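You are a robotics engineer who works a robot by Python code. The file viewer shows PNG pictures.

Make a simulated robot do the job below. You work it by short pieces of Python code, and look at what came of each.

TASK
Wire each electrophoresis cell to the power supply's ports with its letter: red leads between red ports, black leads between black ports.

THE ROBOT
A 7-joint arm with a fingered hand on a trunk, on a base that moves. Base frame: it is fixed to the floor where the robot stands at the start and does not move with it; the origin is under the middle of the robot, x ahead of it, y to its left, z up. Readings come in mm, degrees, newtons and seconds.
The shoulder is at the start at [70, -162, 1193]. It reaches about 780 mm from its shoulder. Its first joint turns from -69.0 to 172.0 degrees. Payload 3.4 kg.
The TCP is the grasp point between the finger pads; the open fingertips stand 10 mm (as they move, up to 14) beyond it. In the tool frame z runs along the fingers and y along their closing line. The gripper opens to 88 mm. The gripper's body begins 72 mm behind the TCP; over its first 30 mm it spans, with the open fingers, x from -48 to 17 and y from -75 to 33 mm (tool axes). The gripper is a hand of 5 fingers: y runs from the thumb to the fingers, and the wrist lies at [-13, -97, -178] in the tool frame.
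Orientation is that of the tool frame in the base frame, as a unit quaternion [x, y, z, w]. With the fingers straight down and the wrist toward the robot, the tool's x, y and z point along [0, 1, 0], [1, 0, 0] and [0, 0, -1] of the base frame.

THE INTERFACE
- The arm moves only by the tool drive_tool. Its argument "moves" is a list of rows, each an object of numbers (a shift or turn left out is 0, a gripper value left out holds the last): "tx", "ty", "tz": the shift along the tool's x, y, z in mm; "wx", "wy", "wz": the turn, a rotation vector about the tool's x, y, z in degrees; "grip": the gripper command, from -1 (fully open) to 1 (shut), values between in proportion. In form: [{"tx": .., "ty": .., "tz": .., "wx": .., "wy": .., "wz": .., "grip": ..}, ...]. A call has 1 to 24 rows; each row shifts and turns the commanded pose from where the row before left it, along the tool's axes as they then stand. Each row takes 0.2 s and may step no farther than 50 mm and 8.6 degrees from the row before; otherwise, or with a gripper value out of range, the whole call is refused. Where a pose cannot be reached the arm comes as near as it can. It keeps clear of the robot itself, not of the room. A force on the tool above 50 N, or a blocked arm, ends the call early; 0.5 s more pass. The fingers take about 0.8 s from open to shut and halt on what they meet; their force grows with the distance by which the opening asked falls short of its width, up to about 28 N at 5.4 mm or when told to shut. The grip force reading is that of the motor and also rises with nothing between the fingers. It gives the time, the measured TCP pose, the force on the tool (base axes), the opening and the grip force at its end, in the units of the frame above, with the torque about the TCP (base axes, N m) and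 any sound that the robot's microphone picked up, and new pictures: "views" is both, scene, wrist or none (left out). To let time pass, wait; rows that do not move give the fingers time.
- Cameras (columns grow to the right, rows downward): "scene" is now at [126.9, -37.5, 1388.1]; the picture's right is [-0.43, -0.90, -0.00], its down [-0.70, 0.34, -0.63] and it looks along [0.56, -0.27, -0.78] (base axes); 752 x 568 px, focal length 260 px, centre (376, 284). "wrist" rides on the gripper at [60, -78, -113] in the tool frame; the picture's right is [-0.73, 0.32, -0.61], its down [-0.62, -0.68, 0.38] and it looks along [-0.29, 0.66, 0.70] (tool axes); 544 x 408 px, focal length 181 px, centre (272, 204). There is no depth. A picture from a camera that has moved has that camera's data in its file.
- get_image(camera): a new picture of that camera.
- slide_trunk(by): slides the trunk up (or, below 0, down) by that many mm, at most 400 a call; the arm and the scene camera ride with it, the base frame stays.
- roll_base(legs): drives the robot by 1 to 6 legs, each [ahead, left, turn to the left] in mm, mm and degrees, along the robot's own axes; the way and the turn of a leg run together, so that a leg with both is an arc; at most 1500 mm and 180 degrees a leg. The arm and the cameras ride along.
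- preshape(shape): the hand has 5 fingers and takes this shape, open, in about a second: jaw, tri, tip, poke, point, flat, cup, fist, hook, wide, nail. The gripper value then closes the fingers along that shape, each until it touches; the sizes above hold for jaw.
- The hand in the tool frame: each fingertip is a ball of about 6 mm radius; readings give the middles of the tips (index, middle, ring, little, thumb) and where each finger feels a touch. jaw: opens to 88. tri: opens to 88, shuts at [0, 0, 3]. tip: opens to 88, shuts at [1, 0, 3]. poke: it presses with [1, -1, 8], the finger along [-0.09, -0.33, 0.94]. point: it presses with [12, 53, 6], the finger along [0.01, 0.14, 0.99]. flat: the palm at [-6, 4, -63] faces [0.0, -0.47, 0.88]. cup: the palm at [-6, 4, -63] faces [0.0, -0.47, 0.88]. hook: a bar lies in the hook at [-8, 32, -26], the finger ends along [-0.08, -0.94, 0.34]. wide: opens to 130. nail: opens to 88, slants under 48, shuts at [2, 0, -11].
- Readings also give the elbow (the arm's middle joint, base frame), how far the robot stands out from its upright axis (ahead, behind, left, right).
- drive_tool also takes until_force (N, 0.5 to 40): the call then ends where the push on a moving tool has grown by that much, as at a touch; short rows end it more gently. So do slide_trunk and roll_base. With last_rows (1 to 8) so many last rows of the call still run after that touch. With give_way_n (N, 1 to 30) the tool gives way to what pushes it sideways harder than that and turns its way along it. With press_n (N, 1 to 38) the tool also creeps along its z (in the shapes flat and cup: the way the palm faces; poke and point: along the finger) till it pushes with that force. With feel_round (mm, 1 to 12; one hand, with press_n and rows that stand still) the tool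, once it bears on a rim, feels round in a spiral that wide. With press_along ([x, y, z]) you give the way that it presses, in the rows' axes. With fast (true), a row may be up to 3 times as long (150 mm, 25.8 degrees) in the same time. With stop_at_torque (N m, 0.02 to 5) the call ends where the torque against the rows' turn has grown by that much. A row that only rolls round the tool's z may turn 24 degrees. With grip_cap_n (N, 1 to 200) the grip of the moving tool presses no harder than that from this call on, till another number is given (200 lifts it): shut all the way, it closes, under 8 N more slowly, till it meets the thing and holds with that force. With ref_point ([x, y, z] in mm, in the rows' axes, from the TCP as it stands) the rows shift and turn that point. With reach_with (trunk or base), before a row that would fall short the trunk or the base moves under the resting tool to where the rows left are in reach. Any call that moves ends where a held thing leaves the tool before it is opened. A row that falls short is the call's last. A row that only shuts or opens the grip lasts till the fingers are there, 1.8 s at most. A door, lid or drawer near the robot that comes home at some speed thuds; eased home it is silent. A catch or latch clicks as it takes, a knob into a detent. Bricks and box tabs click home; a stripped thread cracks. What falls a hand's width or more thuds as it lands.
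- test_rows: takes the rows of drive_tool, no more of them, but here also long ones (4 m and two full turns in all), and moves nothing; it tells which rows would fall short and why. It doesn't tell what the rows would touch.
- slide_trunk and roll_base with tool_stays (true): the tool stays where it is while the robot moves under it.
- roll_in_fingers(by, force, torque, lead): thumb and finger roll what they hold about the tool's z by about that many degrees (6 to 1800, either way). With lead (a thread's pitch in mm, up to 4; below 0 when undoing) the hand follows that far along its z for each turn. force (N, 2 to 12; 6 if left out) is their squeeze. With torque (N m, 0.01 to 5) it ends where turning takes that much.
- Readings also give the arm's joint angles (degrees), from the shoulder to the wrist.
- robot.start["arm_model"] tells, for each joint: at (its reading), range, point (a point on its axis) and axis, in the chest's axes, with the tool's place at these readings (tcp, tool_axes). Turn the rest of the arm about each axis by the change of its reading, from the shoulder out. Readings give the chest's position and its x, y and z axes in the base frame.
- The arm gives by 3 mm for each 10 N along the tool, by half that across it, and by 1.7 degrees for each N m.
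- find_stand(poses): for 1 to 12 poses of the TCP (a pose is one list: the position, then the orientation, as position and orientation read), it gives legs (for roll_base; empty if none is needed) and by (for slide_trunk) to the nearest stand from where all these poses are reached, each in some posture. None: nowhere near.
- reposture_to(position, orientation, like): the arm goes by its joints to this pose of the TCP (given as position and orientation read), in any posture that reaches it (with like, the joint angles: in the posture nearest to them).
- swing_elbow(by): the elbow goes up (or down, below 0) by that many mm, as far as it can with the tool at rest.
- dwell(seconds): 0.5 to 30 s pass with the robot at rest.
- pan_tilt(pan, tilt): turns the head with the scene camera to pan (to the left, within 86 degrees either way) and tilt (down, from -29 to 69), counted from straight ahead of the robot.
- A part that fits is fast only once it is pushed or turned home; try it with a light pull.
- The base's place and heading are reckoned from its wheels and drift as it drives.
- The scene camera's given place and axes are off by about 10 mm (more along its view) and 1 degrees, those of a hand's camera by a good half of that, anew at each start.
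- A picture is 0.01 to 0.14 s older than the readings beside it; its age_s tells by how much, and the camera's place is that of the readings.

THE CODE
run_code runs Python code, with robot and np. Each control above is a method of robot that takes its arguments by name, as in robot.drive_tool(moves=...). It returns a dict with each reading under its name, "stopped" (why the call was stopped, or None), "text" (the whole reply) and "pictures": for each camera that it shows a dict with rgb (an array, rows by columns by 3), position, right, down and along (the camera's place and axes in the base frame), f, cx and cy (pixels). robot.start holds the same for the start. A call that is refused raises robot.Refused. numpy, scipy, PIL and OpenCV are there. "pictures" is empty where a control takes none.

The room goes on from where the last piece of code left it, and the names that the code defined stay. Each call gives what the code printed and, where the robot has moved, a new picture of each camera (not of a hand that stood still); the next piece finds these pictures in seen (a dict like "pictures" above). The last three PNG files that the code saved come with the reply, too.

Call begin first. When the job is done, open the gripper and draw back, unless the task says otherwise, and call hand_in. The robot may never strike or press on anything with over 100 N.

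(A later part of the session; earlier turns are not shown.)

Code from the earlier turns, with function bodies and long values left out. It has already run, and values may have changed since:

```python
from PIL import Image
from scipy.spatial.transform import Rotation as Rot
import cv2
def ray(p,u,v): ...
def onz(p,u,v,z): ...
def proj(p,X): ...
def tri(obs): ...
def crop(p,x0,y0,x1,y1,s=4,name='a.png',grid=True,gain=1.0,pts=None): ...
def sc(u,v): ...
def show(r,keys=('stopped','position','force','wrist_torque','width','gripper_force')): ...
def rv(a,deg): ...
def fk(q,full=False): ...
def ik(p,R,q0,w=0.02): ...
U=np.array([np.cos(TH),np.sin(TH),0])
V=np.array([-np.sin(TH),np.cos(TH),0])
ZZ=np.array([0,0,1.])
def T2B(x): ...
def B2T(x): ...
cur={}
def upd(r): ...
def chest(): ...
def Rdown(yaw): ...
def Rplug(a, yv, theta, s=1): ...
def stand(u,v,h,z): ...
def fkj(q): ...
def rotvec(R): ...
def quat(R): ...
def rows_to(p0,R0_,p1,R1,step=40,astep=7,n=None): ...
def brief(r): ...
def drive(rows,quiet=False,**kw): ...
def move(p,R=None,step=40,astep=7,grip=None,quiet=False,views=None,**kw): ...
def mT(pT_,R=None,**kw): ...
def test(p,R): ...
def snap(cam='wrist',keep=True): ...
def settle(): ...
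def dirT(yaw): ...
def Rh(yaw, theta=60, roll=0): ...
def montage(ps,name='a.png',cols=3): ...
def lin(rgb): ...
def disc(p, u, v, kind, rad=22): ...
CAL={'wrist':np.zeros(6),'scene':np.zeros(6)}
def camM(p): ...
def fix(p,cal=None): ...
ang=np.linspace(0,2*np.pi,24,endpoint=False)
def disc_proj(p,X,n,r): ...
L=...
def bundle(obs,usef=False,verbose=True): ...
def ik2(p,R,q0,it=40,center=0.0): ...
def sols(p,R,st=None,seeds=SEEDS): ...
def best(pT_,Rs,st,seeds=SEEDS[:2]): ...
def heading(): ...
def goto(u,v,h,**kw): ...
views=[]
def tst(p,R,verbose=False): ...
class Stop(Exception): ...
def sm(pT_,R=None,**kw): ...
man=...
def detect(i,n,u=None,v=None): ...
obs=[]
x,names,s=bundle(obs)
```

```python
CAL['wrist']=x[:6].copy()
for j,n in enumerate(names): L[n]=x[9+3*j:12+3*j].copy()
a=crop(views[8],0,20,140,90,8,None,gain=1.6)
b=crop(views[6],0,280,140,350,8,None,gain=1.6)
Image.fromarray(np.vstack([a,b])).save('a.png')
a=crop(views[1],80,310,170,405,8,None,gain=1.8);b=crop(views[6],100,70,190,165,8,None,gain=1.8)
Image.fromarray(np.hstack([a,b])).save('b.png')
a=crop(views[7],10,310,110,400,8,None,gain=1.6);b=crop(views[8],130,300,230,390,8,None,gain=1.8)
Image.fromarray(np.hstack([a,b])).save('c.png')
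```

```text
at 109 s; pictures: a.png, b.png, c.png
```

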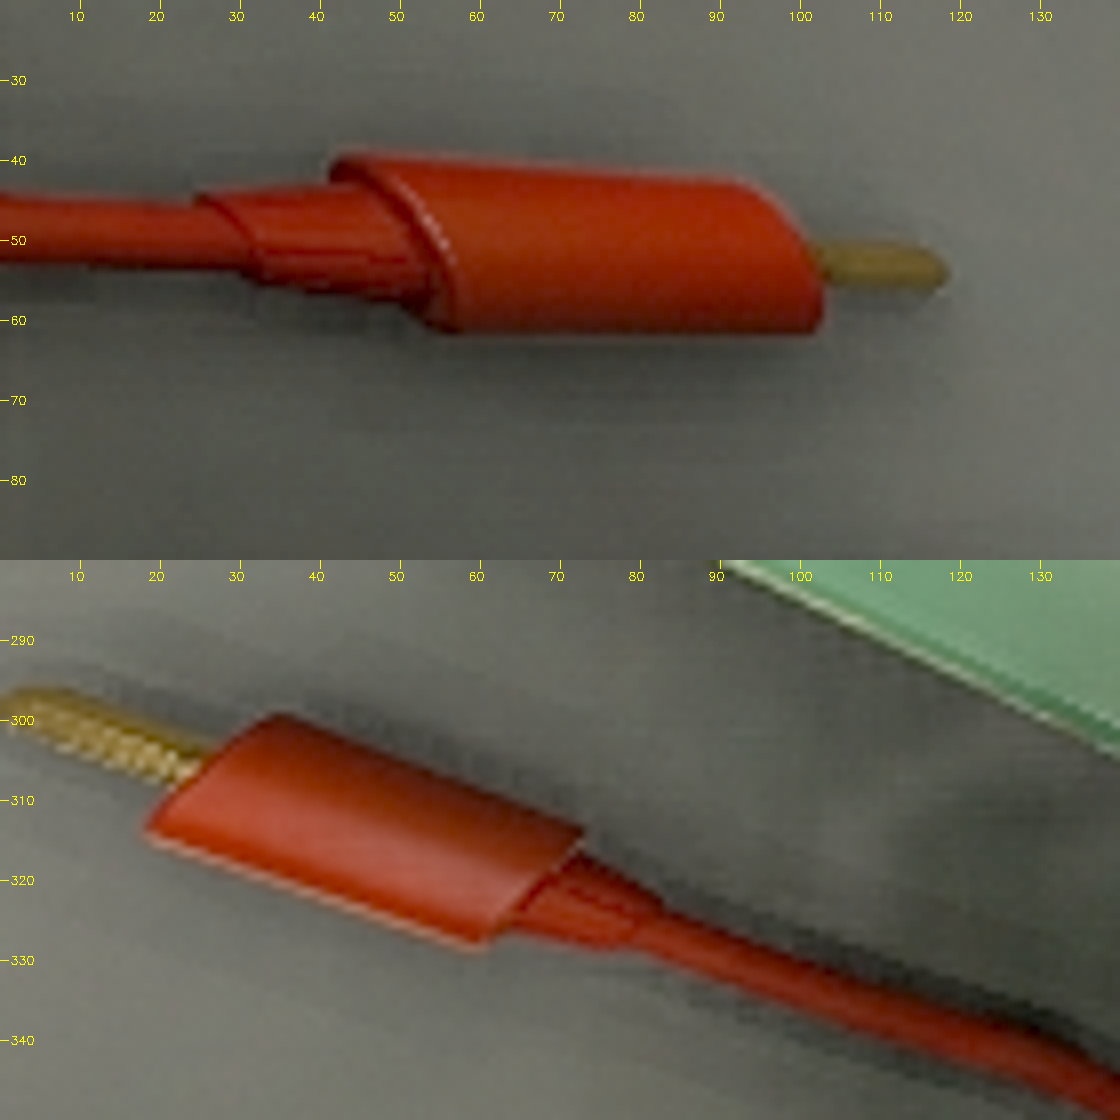

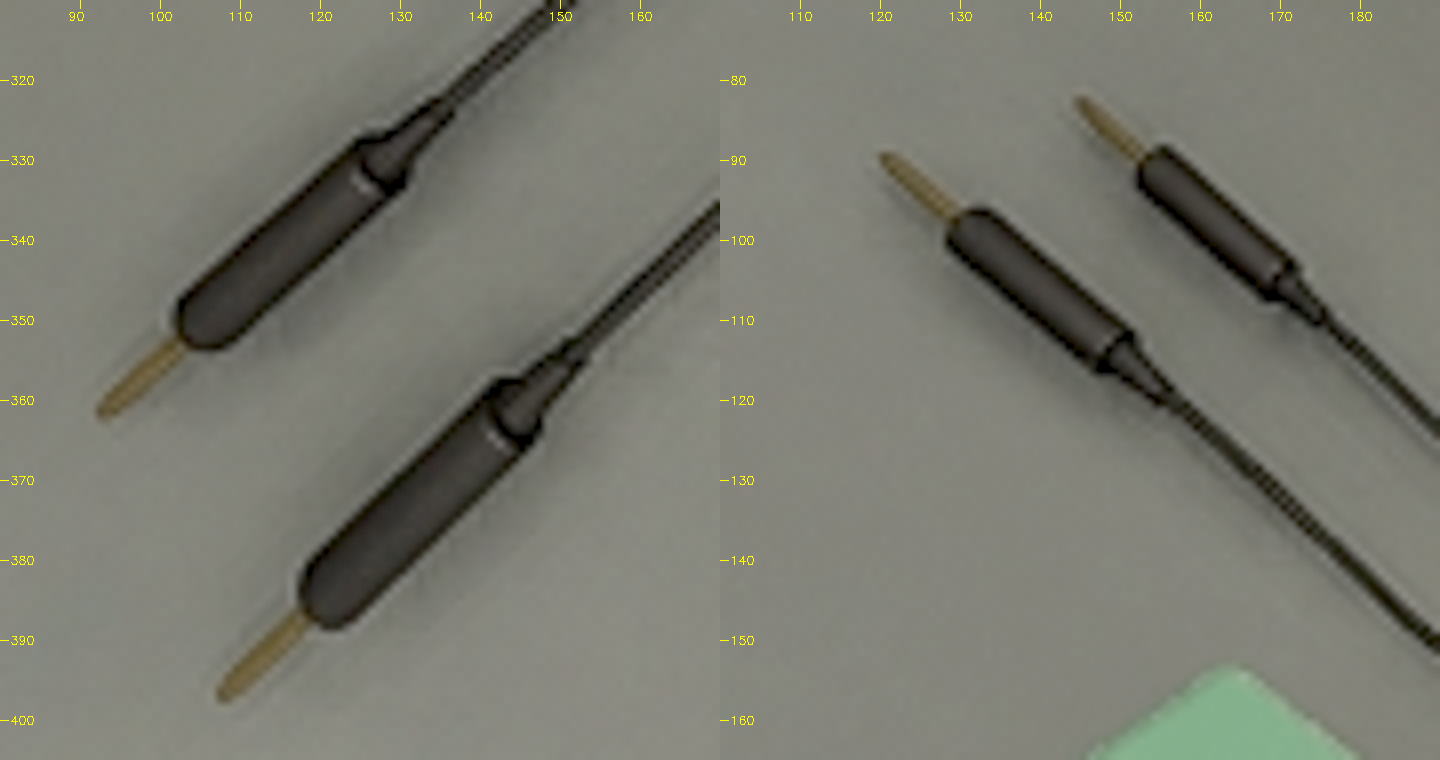

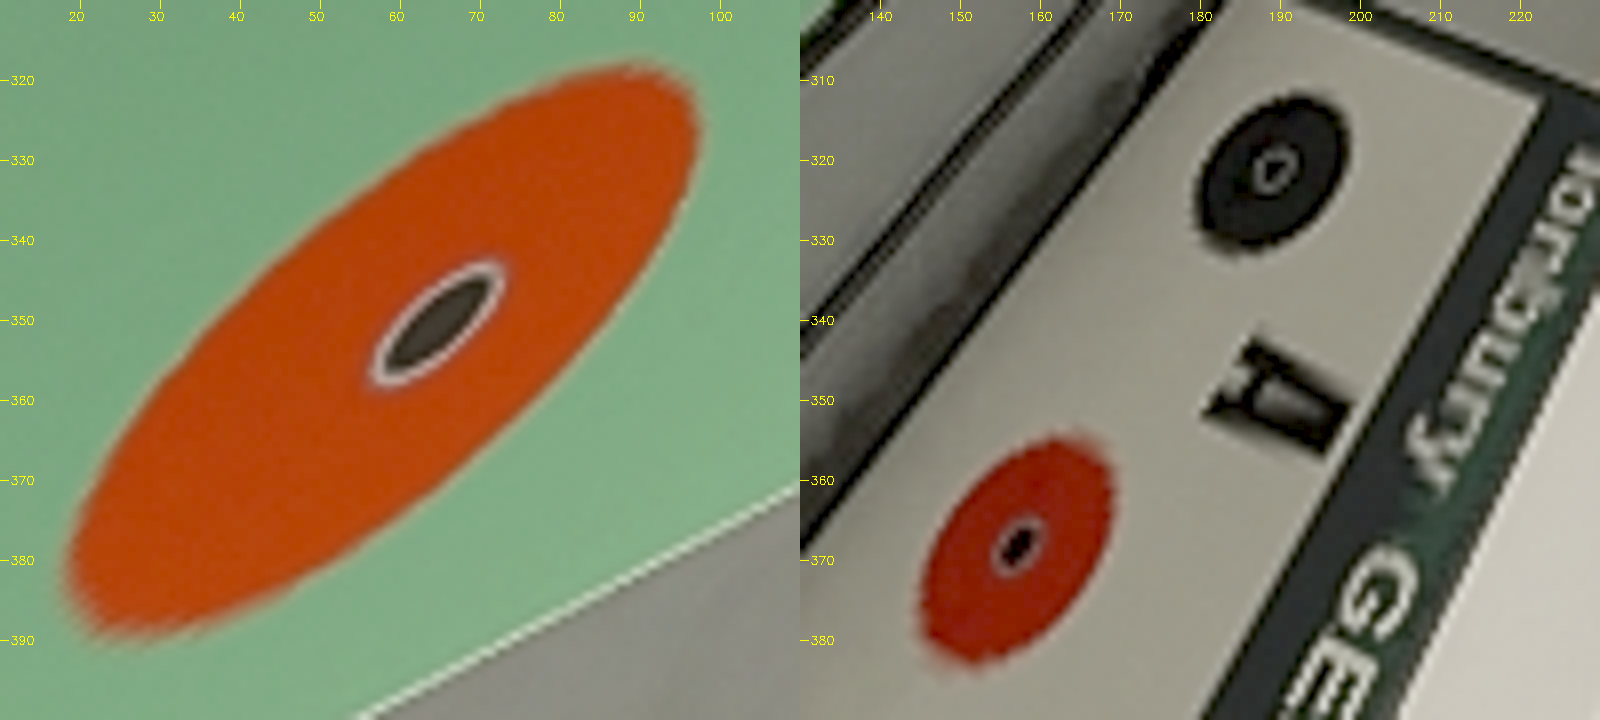

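```python
F=[fix(v) for v in views]
def tT(o):
    X,e=tri([(F[i] if isinstance(i,int) else i,u,v) for i,u,v in o]);print(B2T(X),e);return X
print('far black: tip, body front, body rear, boot end')
a1=tT([(1,92,362.3),(6,144.3,82.1)]);a2=tT([(1,105.3,350.2),(6,154.3,90.7)]);a3=tT([(1,128,330.3),(6,170.5,105.3)]);a4=tT([(1,135.3,323.4),(6,175.2,109.5)])
print('near black')
b1=tT([(1,107.2,397.7),(6,119.8,89)]);b2=tT([(1,121.2,384.3),(6,131,98.5)]);b3=tT([(1,144,361.5),(6,149.5,114)]);b4=tT([(1,152,353.8),(6,155.5,119.3)])
print('red')
c1=tT([(8,118.8,54),(6,0.5,297.5)]);c2=tT([(8,97,52.5),(6,27,306.5)]);c3=tT([(8,49,50.3),(6,66.5,321.3)]);c4=tT([(8,28.5,49),(6,80.5,325.5)])
for q in ((a1,a2,a3,a4),(b1,b2,b3,b4),(c1,c2,c3,c4)): print([round(np.linalg.norm(q[i+1]-q[i]),1) for i in range(3)])
d=c3-c2;d/=np.linalg.norm(d)
for (u,v) in [(70,40.8),(70,61.8)]:
    o,rr=ray(F[8],u,v);n=np.cross(d,rr);n/=np.linalg.norm(n);print((o-c2)@n)
```

```text
far black: tip, body front, body rear, boot end
[702.4  573.7  805.77] [0.8, 0.5]
[701.92 555.88 806.66] [0.7, 0.4]
[700.72 525.27 807.27] [0.7, 0.4]
[701.49 516.24 806.07] [1.2, 0.8]
near black
[658.2  574.33 805.67] [0.7, 0.4]
[657.66 556.85 806.08] [0.6, 0.4]
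[657.82 527.31 805.74] [0.7, 0.4]
[657.73 517.   805.18] [0.9, 0.6]
red
[419.34 452.74 805.6 ] [0.6, 0.8]
[419.9  435.72 804.74] [1.3, 1.4]
[420.67 406.68 802.32] [1.3, 1.1]
[421.35 395.86 803.64] [2.3, 1.7]
[np.float64(17.8), np.float64(30.6), np.float64(9.1)]
[np.float64(17.5), np.float64(29.5), np.float64(10.3)]
[np.float64(17.1), np.float64(29.1), np.float64(10.9)]
-6.494208894277128
5.383900259941786
at 109 s; pictures: none, as the robot has not moved
```

```python
PIN,BODY,BOOT,RB=18.,30.,10.,5.8
def plug_pts(tip,a):
    return np.array([tip,tip-a*PIN,tip-a*(PIN+BODY),tip-a*(PIN+BODY+BOOT)])
def plug_outline(p,tip,a):
    a=a/np.linalg.norm(a);e1=np.cross(a,[0.3,0.5,0.8]);e1/=np.linalg.norm(e1);e2=np.cross(a,e1)
    cir=np.outer(np.cos(ang),e1)+np.outer(np.sin(ang),e2);out=[]
    for segs in ([(0,.6),(2,2),(PIN,2)],[(PIN,RB),(PIN+BODY,RB)],[(PIN+BODY,3.6),(PIN+BODY+BOOT,2.3)]):
        P=np.vstack([proj(p,tip-a*s_+cir*r_) for s_,r_ in segs]).astype(np.float32)
        out.append(cv2.convexHull(P)[:,0])
    return out
def overlay(p,box,s=8,plugs=(),pts=None,gain=1.6,name='a.png'):
    q=fix(p);x0,y0,x1,y1=[int(b) for b in box]
    a=crop(p,x0,y0,x1,y1,s,None,gain=gain,pts=None if pts is None else proj(q,np.array(pts)))
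    for tip,ax in plugs:
        for h in plug_outline(q,tip,ax):
            cv2.polylines(a,[((h-[x0,y0])*s*16).astype(np.int32)],True,(0,255,0),1,cv2.LINE_AA,4)
    if name: Image.fromarray(a).save(name)
    return a
def tips(): return cur['p']+np.array(cur['fingertips'])@cur['R'].T
tipN=b1.copy();tipN[2]=805.8;aN=b1-b4;aN[2]=0;aN/=np.linalg.norm(aN)
yawN=np.degrees(np.arctan2(aN@V,aN@U));print(yawN)
TH_=55
Rp=Rh(yawN,TH_)
g=tipN-aN*34
sm((600,440,950),Rplug(V-ZZ,U,55))
sm(B2T(g)+[0,0,100],Rp)
sm(B2T(g-Rp@[0.3,0,3.3])+[0,0,28],Rp,grip=0.4);settle()
p=snap();overlay(p,(150,160,350,340),5,[(tipN,aN)],tips()[[0,4]])
print(cur['fingertips'],cur['width'])
```

```text
89.5305989801005
T [600.6 439.3 946.1] F [-0.4 -0.3  0. ] w 23.3 gf 0.0 q [7, -5, 6, 102, -33, -81, 29] elb [ 292.  312. 1071.]  
   err [ 0.6 -0.7 -3.9] [ 0.1 -0.2  0. ]
T [657.6 542.7 908.5] F [-0.1  0.  -0.5] w 23.3 gf 0.2 q [11, 12, -3, 78, 6, -40, 58] elb [ 360.  259. 1082.]  
   err [-0.3  2.4  2.7] [ 0.1 -0.1  0.2]
T [656.1 534.  835.2] F [ 0.6 -0.8  0.1] w 26.3 gf 0.1 q [14, 10, -4, 57, 6, -22, 56] elb [ 371.  275. 1087.]  
   err [-1.8 -4.2 -1.1] [ 0.2  0.3 -0.3]
[[-0.2, 19.4, 4.9], [-7.5, -2.5, -39.4], [-21.4, -5.9, -47.1], [-30.9, -6.9, -51.6], [0.4, -20.4, 2.0]] 26.3
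at 117 s; pictures: scene, wrist, a.png
```

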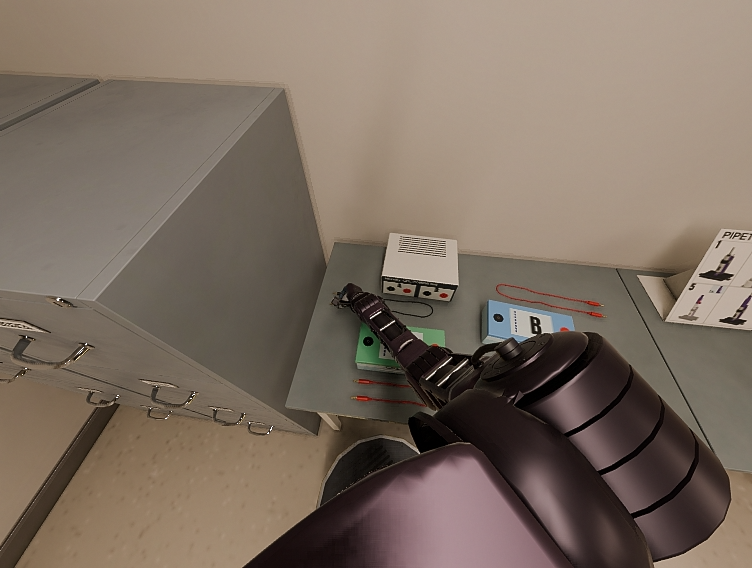

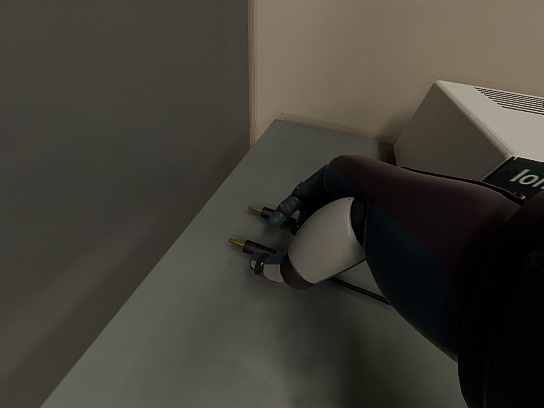

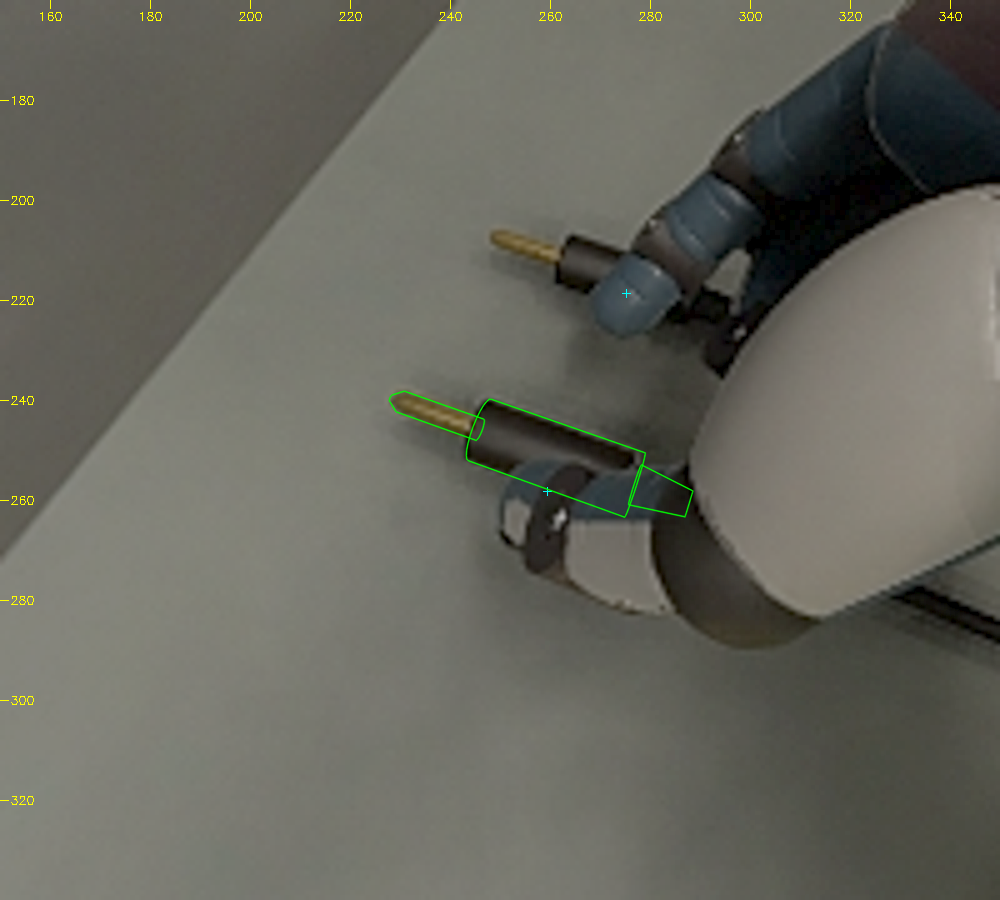

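```python
def fine(p,R=None,tol=0.35,n=5,quiet=False):
    R=cur['R'] if R is None else R
    for i in range(n):
        e=np.linalg.norm(cur['p']-p);w=np.linalg.norm(Rot.from_matrix(cur['R']@R.T).as_rotvec(degrees=True))
        if e<tol and w<0.35: break
        r=drive(rows_to(cur['p'],cur['R'],p,R,20,5)+[{}],quiet=True)
        if r['stopped']: print(r['stopped']);break
    if not quiet: print('fine',i,B2T(cur['p']-p).round(2),B2T(Rot.from_matrix(cur['R']@R.T).as_rotvec(degrees=True)).round(1))
def shift(dw,n=1,**kw):
    t=cur['R'].T@np.array(dw,float)/n
    return drive([dict(tx=float(t[0]),ty=float(t[1]),tz=float(t[2])) for i in range(n)],**kw)
tg=g-Rp@[0.2,-0.4,3.3]
fine(tg+[0,0,12],Rp)
r=shift([0,0,-16],16,until_force=2.0)
print(r['text'])
print([B2T(t) for t in tips()[[0,4]]],B2T(tg))
p=snap();overlay(p,(200,180,330,300),8,[(tipN,aN)],tips()[[0,4]])
```

```text
fine 4 [ 0.36 -1.12  0.51] [-0.2 -0.2 -0.2]
T [657.9 538.1 810.8] F [-0.2 -1.5  2.7] w 24.8 gf 0.2 q [18, 9, -4, 45, 6, -14, 55] elb [ 381.  297. 1095.] stopped in row 13: the force on the tool changed by as much as was asked; the commanded pose now lies on the row's line, as far along as the tool got ['touch: [-, -, -, -, [-4.3, -21.6, 10.2]]', "stopped in row 13: the force on the tool changed by as much as was asked; the commanded pose now lies on the row's line, as far along as the tool got"]
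clock: 122.5
position: [823.3, 211.1, 810.8]
orientation: [0.807, 0.509, 0.254, -0.159]
force: [-0.8, -1.3, 2.7]
wrist_torque: [0.0, 0.01, -0.02]
width: 24.8
gripper_force: 0.2
shape: tip
fingertips: [[-0.2, 19.4, 4.9], [-7.5, -2.5, -39.4], [-21.4, -5.9, -47.1], [-30.9, -6.9, -51.6], [-0.6, -19.1, 2.1]]
touch: [-, -, -, -, [-4.3, -21.6, 10.2]]
joint angles: [18.3, 9.0, -4.2, 44.8, 6.3, -14.0, 54.7]
elbow: [470.1, 108.8, 1094.9]
joints allow a turn about the tool's z of: [70.0, -30.0]
trunk travel left (down, up): [-859.0, 81.0]
robot x, y, heading: [224.8, 246.1, 17.0]
stands out: [587.0, 261.0, 261.0, 287.0]
chest position: [226.4, 249.1, 1372.3]
chest axes: [[0.9567, 0.2912, -0.0001], [-0.2912, 0.9566, 0.0014], [0.0005, -0.0014, 1.0]]
head pan, tilt: [-34.9, 55.0]
stopped in row 13: the force on the tool changed by as much as was asked; the commanded pose now lies on the row's line, as far along as the tool got
[array([677.33, 540.53, 806.7 ]), array([638.8 , 539.04, 808.7 ])] [658.31 538.27 808.39]
at 123 s; pictures: scene, wrist, a.png
```

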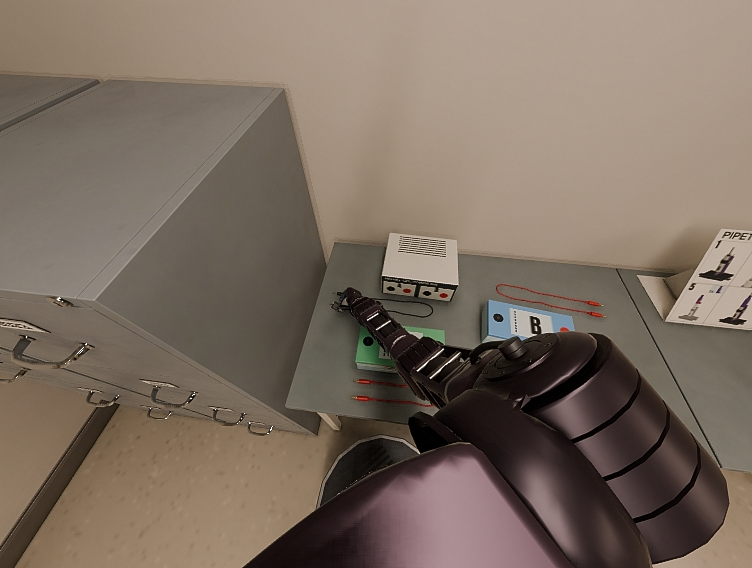

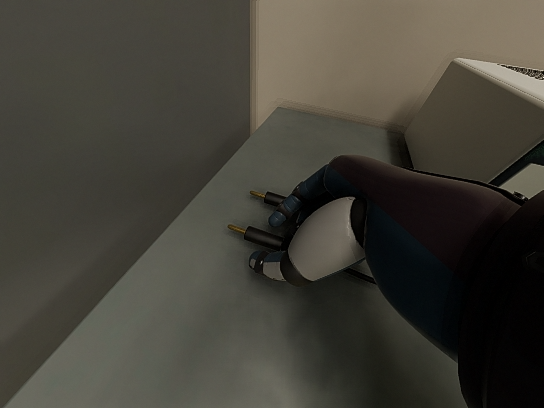

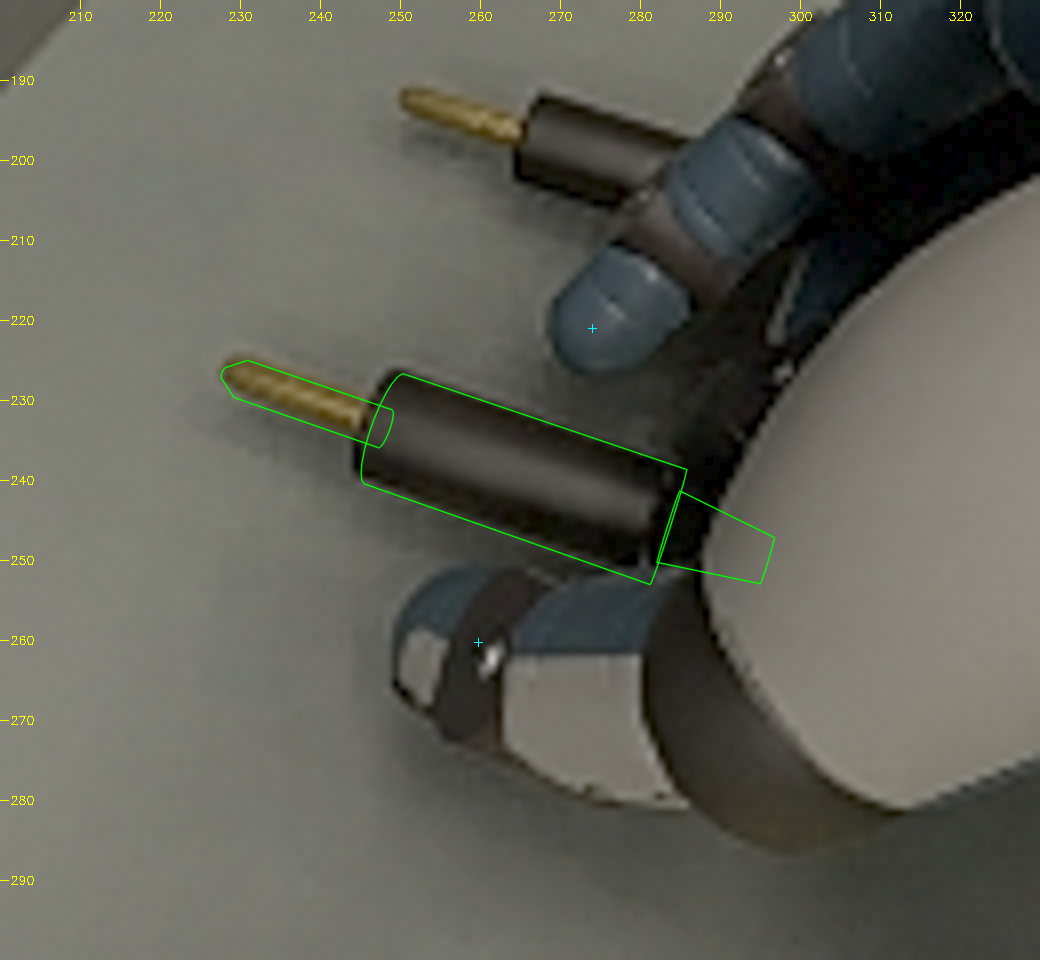

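```python
r=drive([{'grip':0.6},{}],grip_cap_n=5)
print(cur['fingertips'])
r=drive([{'grip':1},{},{}],grip_cap_n=5)
print(cur['fingertips'])
p=snap();overlay(p,(200,180,330,300),8,[(tipN,aN)],tips()[[0,4]])
```

```text
T [658.5 537.5 809.7] F [ 0.2 -0.3  1. ] w 16.0 gf 1.6 q [18, 9, -4, 45, 6, -14, 55] elb [ 379.  296. 1091.]  ['touch: [[-0.8, 6.0, 2.7], -, -, -, [0.3, -4.8, 2.9]]']
[[1.2, 10.7, 2.0], [-6.8, -1.9, -45.5], [-21.4, -4.6, -51.7], [-29.6, -5.7, -55.8], [-0.3, -10.7, 1.9]]
T [658.6 537.3 809.8] F [ 0.2 -0.2  0.7] w 13.6 gf 3.0 q [18, 9, -4, 45, 6, -14, 55] elb [ 379.  296. 1091.]  ['touch: [[-1.0, 6.6, 2.7], -, -, -, [-0.1, -5.0, 3.3]]']
[[0.3, 10.9, 3.0], [-7.2, -2.6, -44.7], [-20.3, -4.7, -51.7], [-31.0, -6.4, -55.2], [-0.3, -10.7, 1.9]]
at 125 s; pictures: scene, wrist, a.png
```

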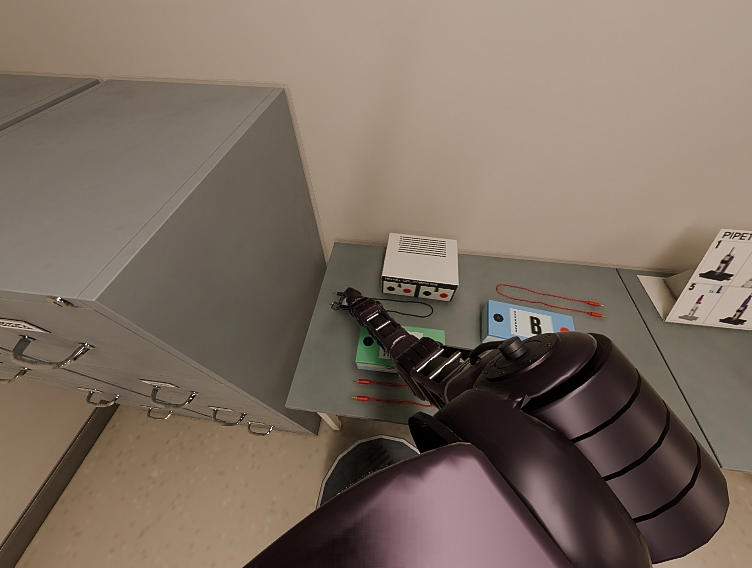

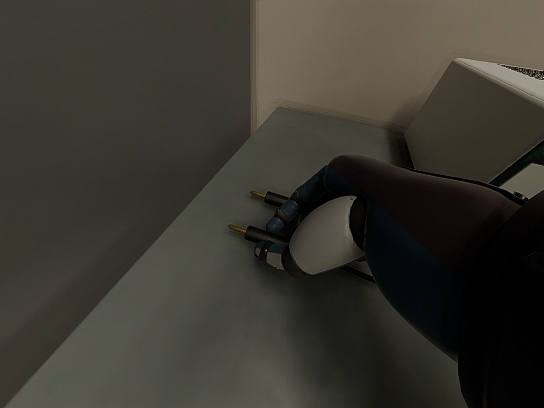

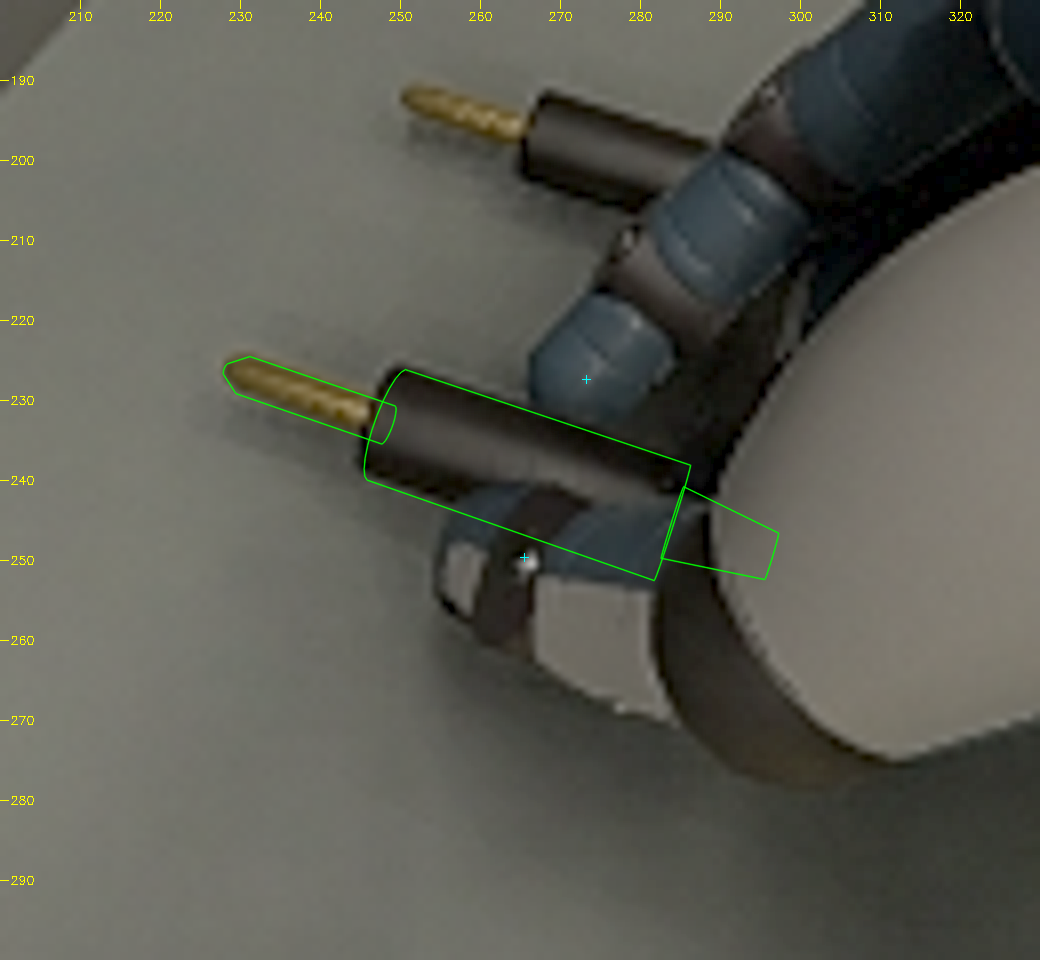

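```python
for cap in (10,16):
    r=drive([{'grip':1},{},{},{}],grip_cap_n=cap)
r=shift([0,0,15],3);settle()
print(cur['fingertips'])
p=snap();overlay(p,(200,180,330,300),8,[(tipN+[0,0,cur['p'][2]-809.8],aN)],tips()[[0,4]])
```

```text
T [658.7 537.4 809.9] F [ 0.  -0.3  0.6] w 12.5 gf 6.6 q [18, 9, -4, 45, 6, -14, 55] elb [ 379.  296. 1091.]  ['touch: [[0.8, 6.5, 4.1], -, -, -, [0.5, -5.1, 3.1]]']
T [657.1 537.5 810.5] F [0.  0.  1.9] w 10.5 gf 16.2 q [18, 9, -4, 45, 6, -14, 55] elb [ 379.  296. 1091.]  ['touch: [[0.2, 6.1, 3.7], -, -, -, [-0.3, -4.8, 1.9]]']
T [659.  537.2 826. ] F [ 0.2 -0.7  0.3] w 10.2 gf 7.0 q [16, 9, -3, 52, 6, -19, 55] elb [ 372.  287. 1088.]  ['touch: [[0.9, 4.7, 4.4], -, -, -, [-1.2, -5.5, 4.7]]']
[[1.7, 8.9, 2.7], [-6.7, -1.4, -49.2], [-20.9, -4.6, -54.3], [-30.8, -5.2, -59.4], [-0.1, -8.8, 1.3]]
at 128 s; pictures: scene, wrist, a.png
```

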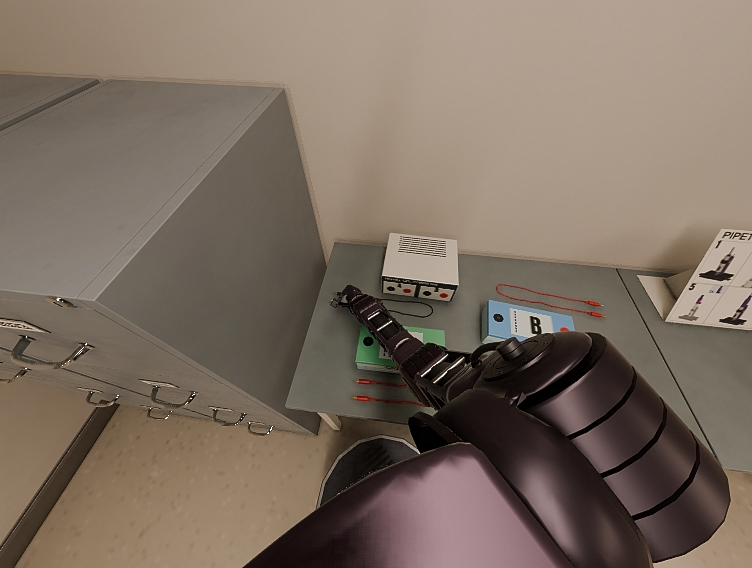

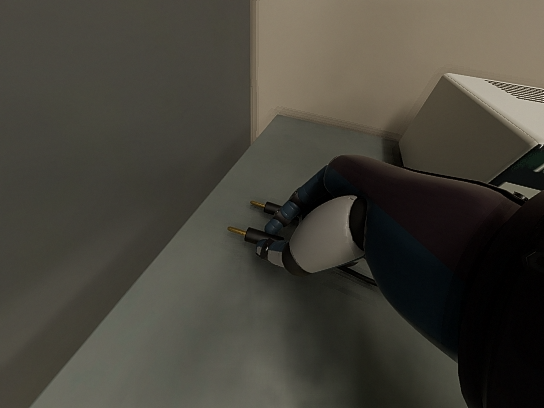

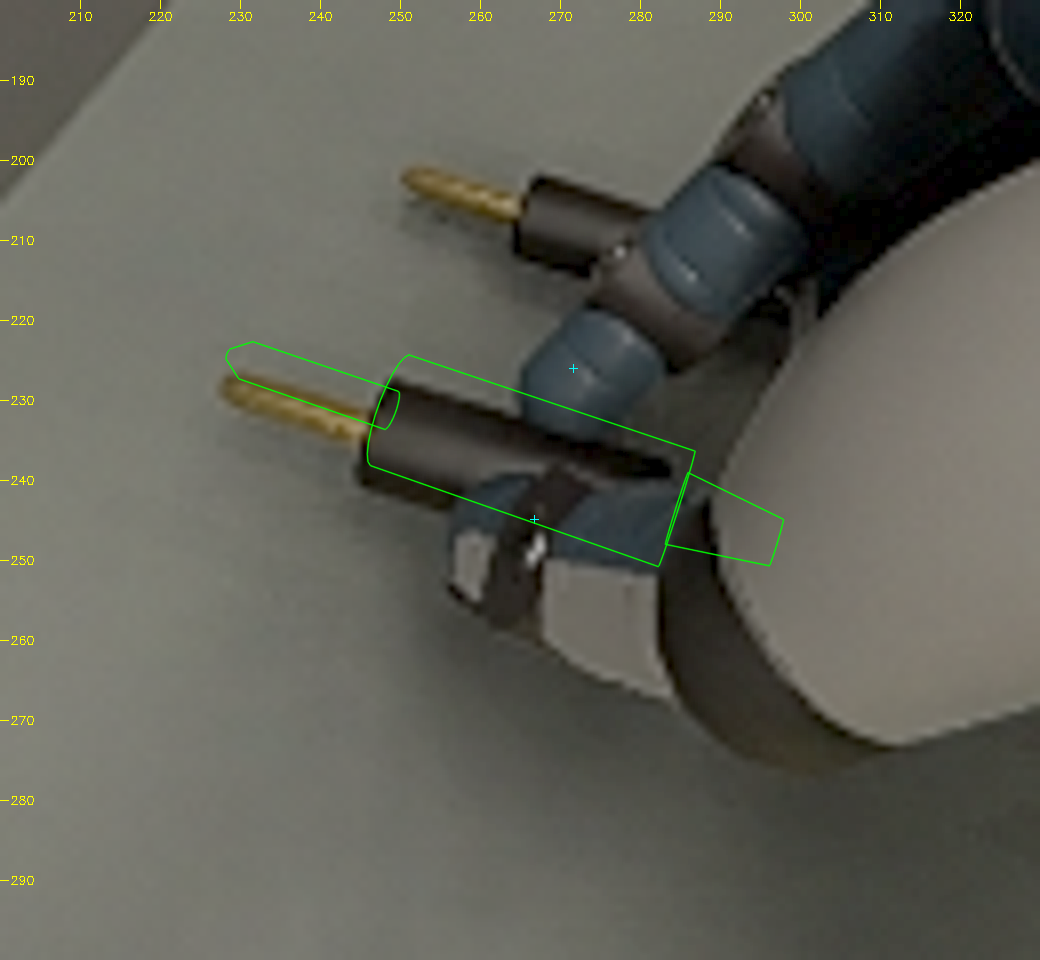

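```python
r=shift([0,0,-16],16,until_force=1.5)
r=drive([{'grip':0.7},{'grip':0.55},{'grip':0.4},{}])
r=shift([0,0,35],3)
r=upd(robot.preshape(shape='nail'));brief(r)
r=drive([{'grip':0.45},{},{}]);print(cur['fingertips'])
p=snap();overlay(p,(200,170,350,310),7,[(tipN,aN)],tips()[[0,4]])
```

```text
T [657.5 537.4 811.8] F [ 0.6 -0.1  0.6] w 8.4 gf 8.0 q [18, 9, -4, 46, 6, -15, 54] elb [ 380.  297. 1088.] stopped in row 16: the force on the tool changed by as much as was asked; the commanded pose now lies on the row's line, as far along as the tool got ['touch: [[0.9, 5.1, 4.5], -, -, -, [-2.0, -5.8, 4.1]]', "stopped in row 16: the force on the tool changed by as much as was asked; the commanded pose now lies on the row's line, as far along as the tool got"]
T [658.3 536.9 811.6] F [0.3 0.1 0.4] w 28.9 gf 0.0 q [18, 9, -4, 46, 6, -15, 54] elb [ 380.  297. 1088.]  
T [658.7 536.6 847.3] F [-0.   0.5 -0.1] w 28.9 gf 0.1 q [14, 10, -2, 61, 5, -25, 55] elb [ 366.  276. 1082.]  
T [659.  537.  847.1] F [-0.1  1.3 -0.3] w 79.4 gf 0.1 q [14, 10, -2, 60, 6, -25, 55] elb [ 366.  276. 1082.]  
T [658.9 536.9 847.1] F [ 0.1 -0.   0. ] w 24.5 gf 0.1 q [14, 10, -2, 60, 6, -25, 55] elb [ 366.  276. 1082.]  
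[[2.6, 18.0, -10.9], [-7.7, -2.7, -40.2], [-21.2, -5.4, -46.7], [-30.6, -7.7, -52.3], [2.4, -18.9, -11.5]]
at 138 s; pictures: scene, wrist, a.png
```

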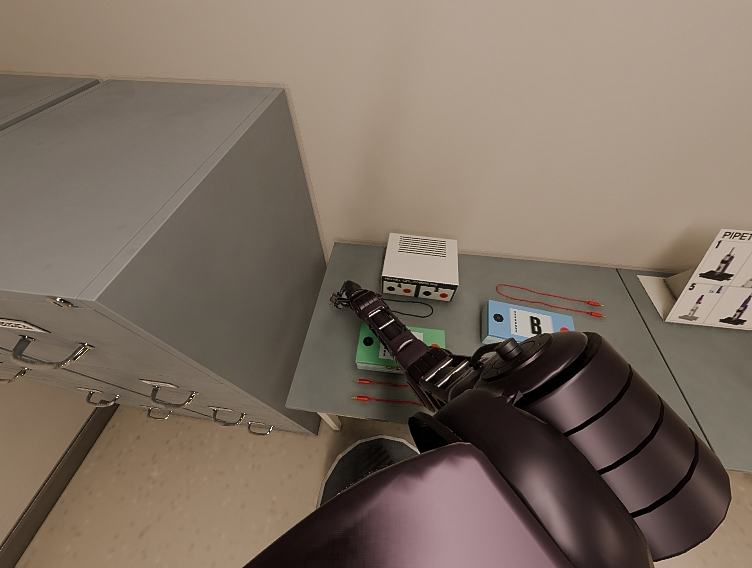

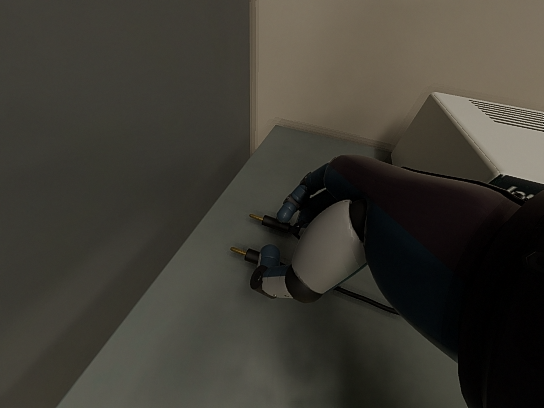

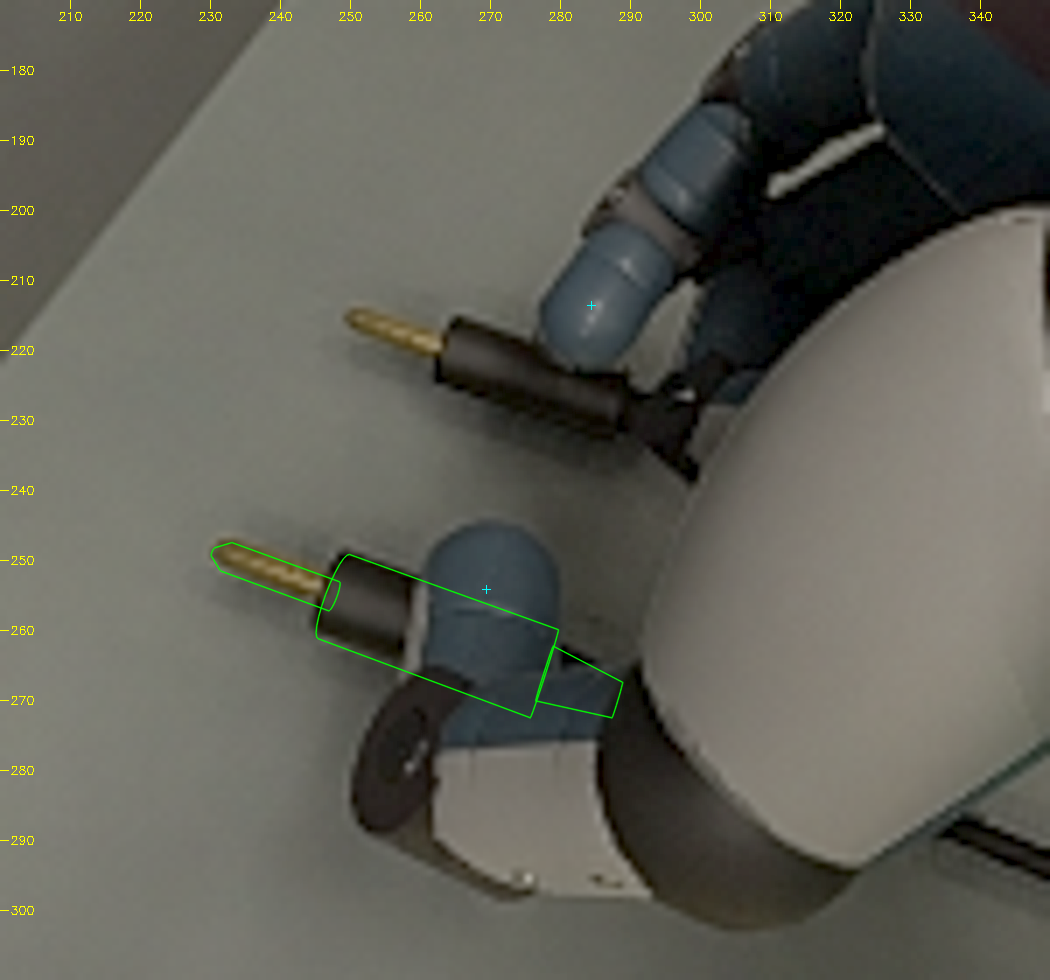

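```python
TH_=70
Rp=Rh(yawN,TH_)
PC=np.array([2.4,-0.4,-11.2])
g=tipN-aN*35
tg=g-Rp@PC
sm(B2T(tg)+[0,0,30],Rp)
fine(tg+[0,0,12],Rp,tol=0.6)
r=shift([0,0,-15],15,until_force=2.0)
print(cur['fingertips'])
print([B2T(t) for t in tips()],B2T(tg))
p=snap();overlay(p,(200,180,330,310),8,[(tipN,aN)],tips()[[0,4]])
```

```text
T [657.5 541.3 824.5] F [ 0.2 -0.6 -1. ] w 23.8 gf 0.0 q [20, 4, 0, 53, -14, -34, 57] elb [ 370.  321. 1092.]  
   err [-0.8  0.4  0. ] [0.1 0.2 0.3]
fine 4 [-1.16  1.62  0.65] [-0.1  0.   0.2]
T [657.  541.3 796.3] F [-0.4 -1.1  2.3] w 23.9 gf 0.1 q [24, 3, 2, 38, -20, -24, 62] elb [ 385.  336. 1101.] stopped in row 14: the force on the tool changed by as much as was asked; the commanded pose now lies on the row's line, as far along as the tool got ['touch: [-, -, -, -, [-2.1, -17.3, -4.6]]', "stopped in row 14: the force on the tool changed by as much as was asked; the commanded pose now lies on the row's line, as far along as the tool got"]
[[2.6, 18.0, -10.9], [-7.7, -2.7, -40.2], [-21.2, -5.4, -46.7], [-30.6, -7.7, -52.3], [0.4, -18.5, -12.3]]
[array([674.95, 539.96, 807.42]), array([654.17, 520.39, 831.47]), array([651.39, 505.5 , 832.98]), array([649.04, 494.77, 835.04]), array([638.44, 537.6 , 808.01])] [658.33 540.9  794.45]
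at 146 s; pictures: scene, wrist, a.png
```

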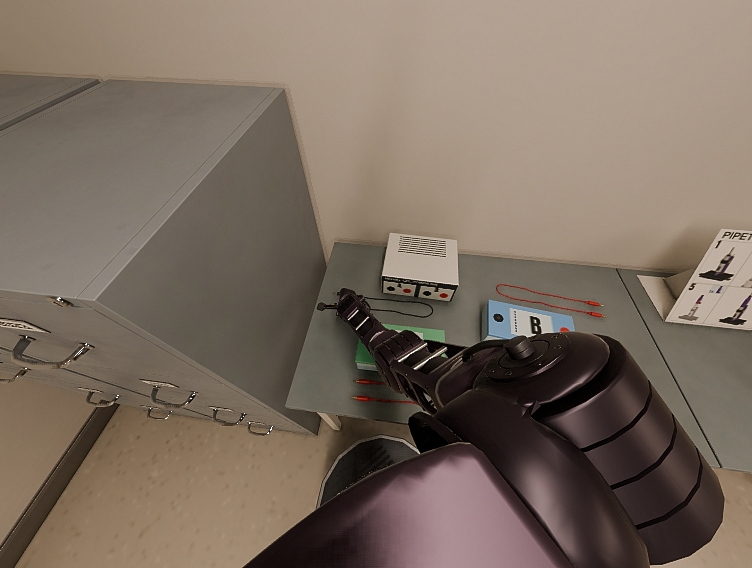

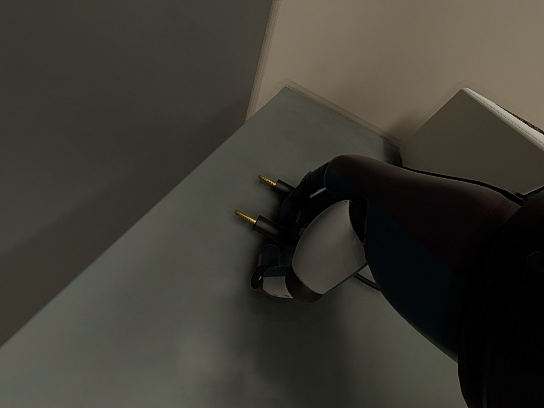

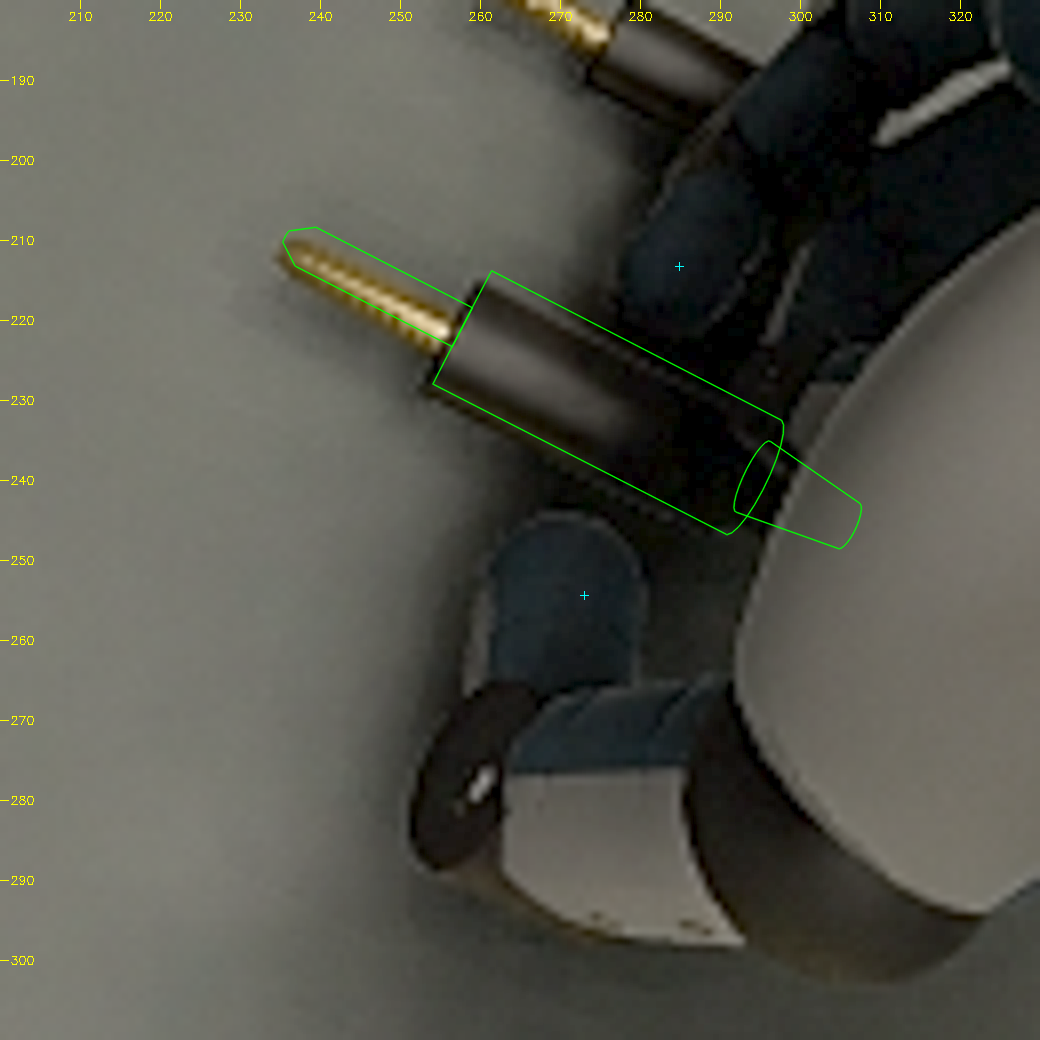

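```python
dn=(cur['R'].T@(-ZZ)).tolist()
r=drive([{},{},{}],press_n=3,press_along=dn)
print(cur['fingertips'])
r=drive([{'grip':1},{},{}],grip_cap_n=5,press_n=3,press_along=dn)
print(cur['fingertips']);print([B2T(t) for t in tips()[[0,4]]])
p=snap();overlay(p,(200,180,330,310),8,[(tipN,aN)],tips()[[0,4]],gain=2)
```

```text
T [657.  541.4 795.9] F [ 0.3 -0.3  2.1] w 25.3 gf 0.0 q [24, 3, 2, 38, -21, -23, 62] elb [ 385.  339. 1104.]  ['touch: [[-1.9, 14.1, -5.6], [-7.2, 1.9, -20.3], -, -, [-1.3, -19.2, -5.3]]']
[[2.6, 18.0, -10.9], [-7.7, -2.7, -40.2], [-21.2, -5.4, -46.7], [-30.6, -7.7, -52.3], [2.5, -19.3, -11.7]]
T [657.1 541.7 796.1] F [ 0.1 -0.1  2.2] w 9.7 gf 4.0 q [24, 3, 2, 38, -21, -24, 62] elb [ 382.  341. 1103.]  ['touch: [[1.4, 2.8, -8.3], -, -, -, [0.6, -14.0, -7.1]]']
[[2.7, 5.7, -9.8], [-7.6, -4.1, -38.8], [-21.2, -5.4, -46.7], [-30.6, -7.7, -52.3], [2.0, -16.5, -11.9]]
[array([662.8 , 540.89, 806.23]), array([640.59, 539.63, 807.98])]
at 148 s; pictures: scene, wrist, a.png
```

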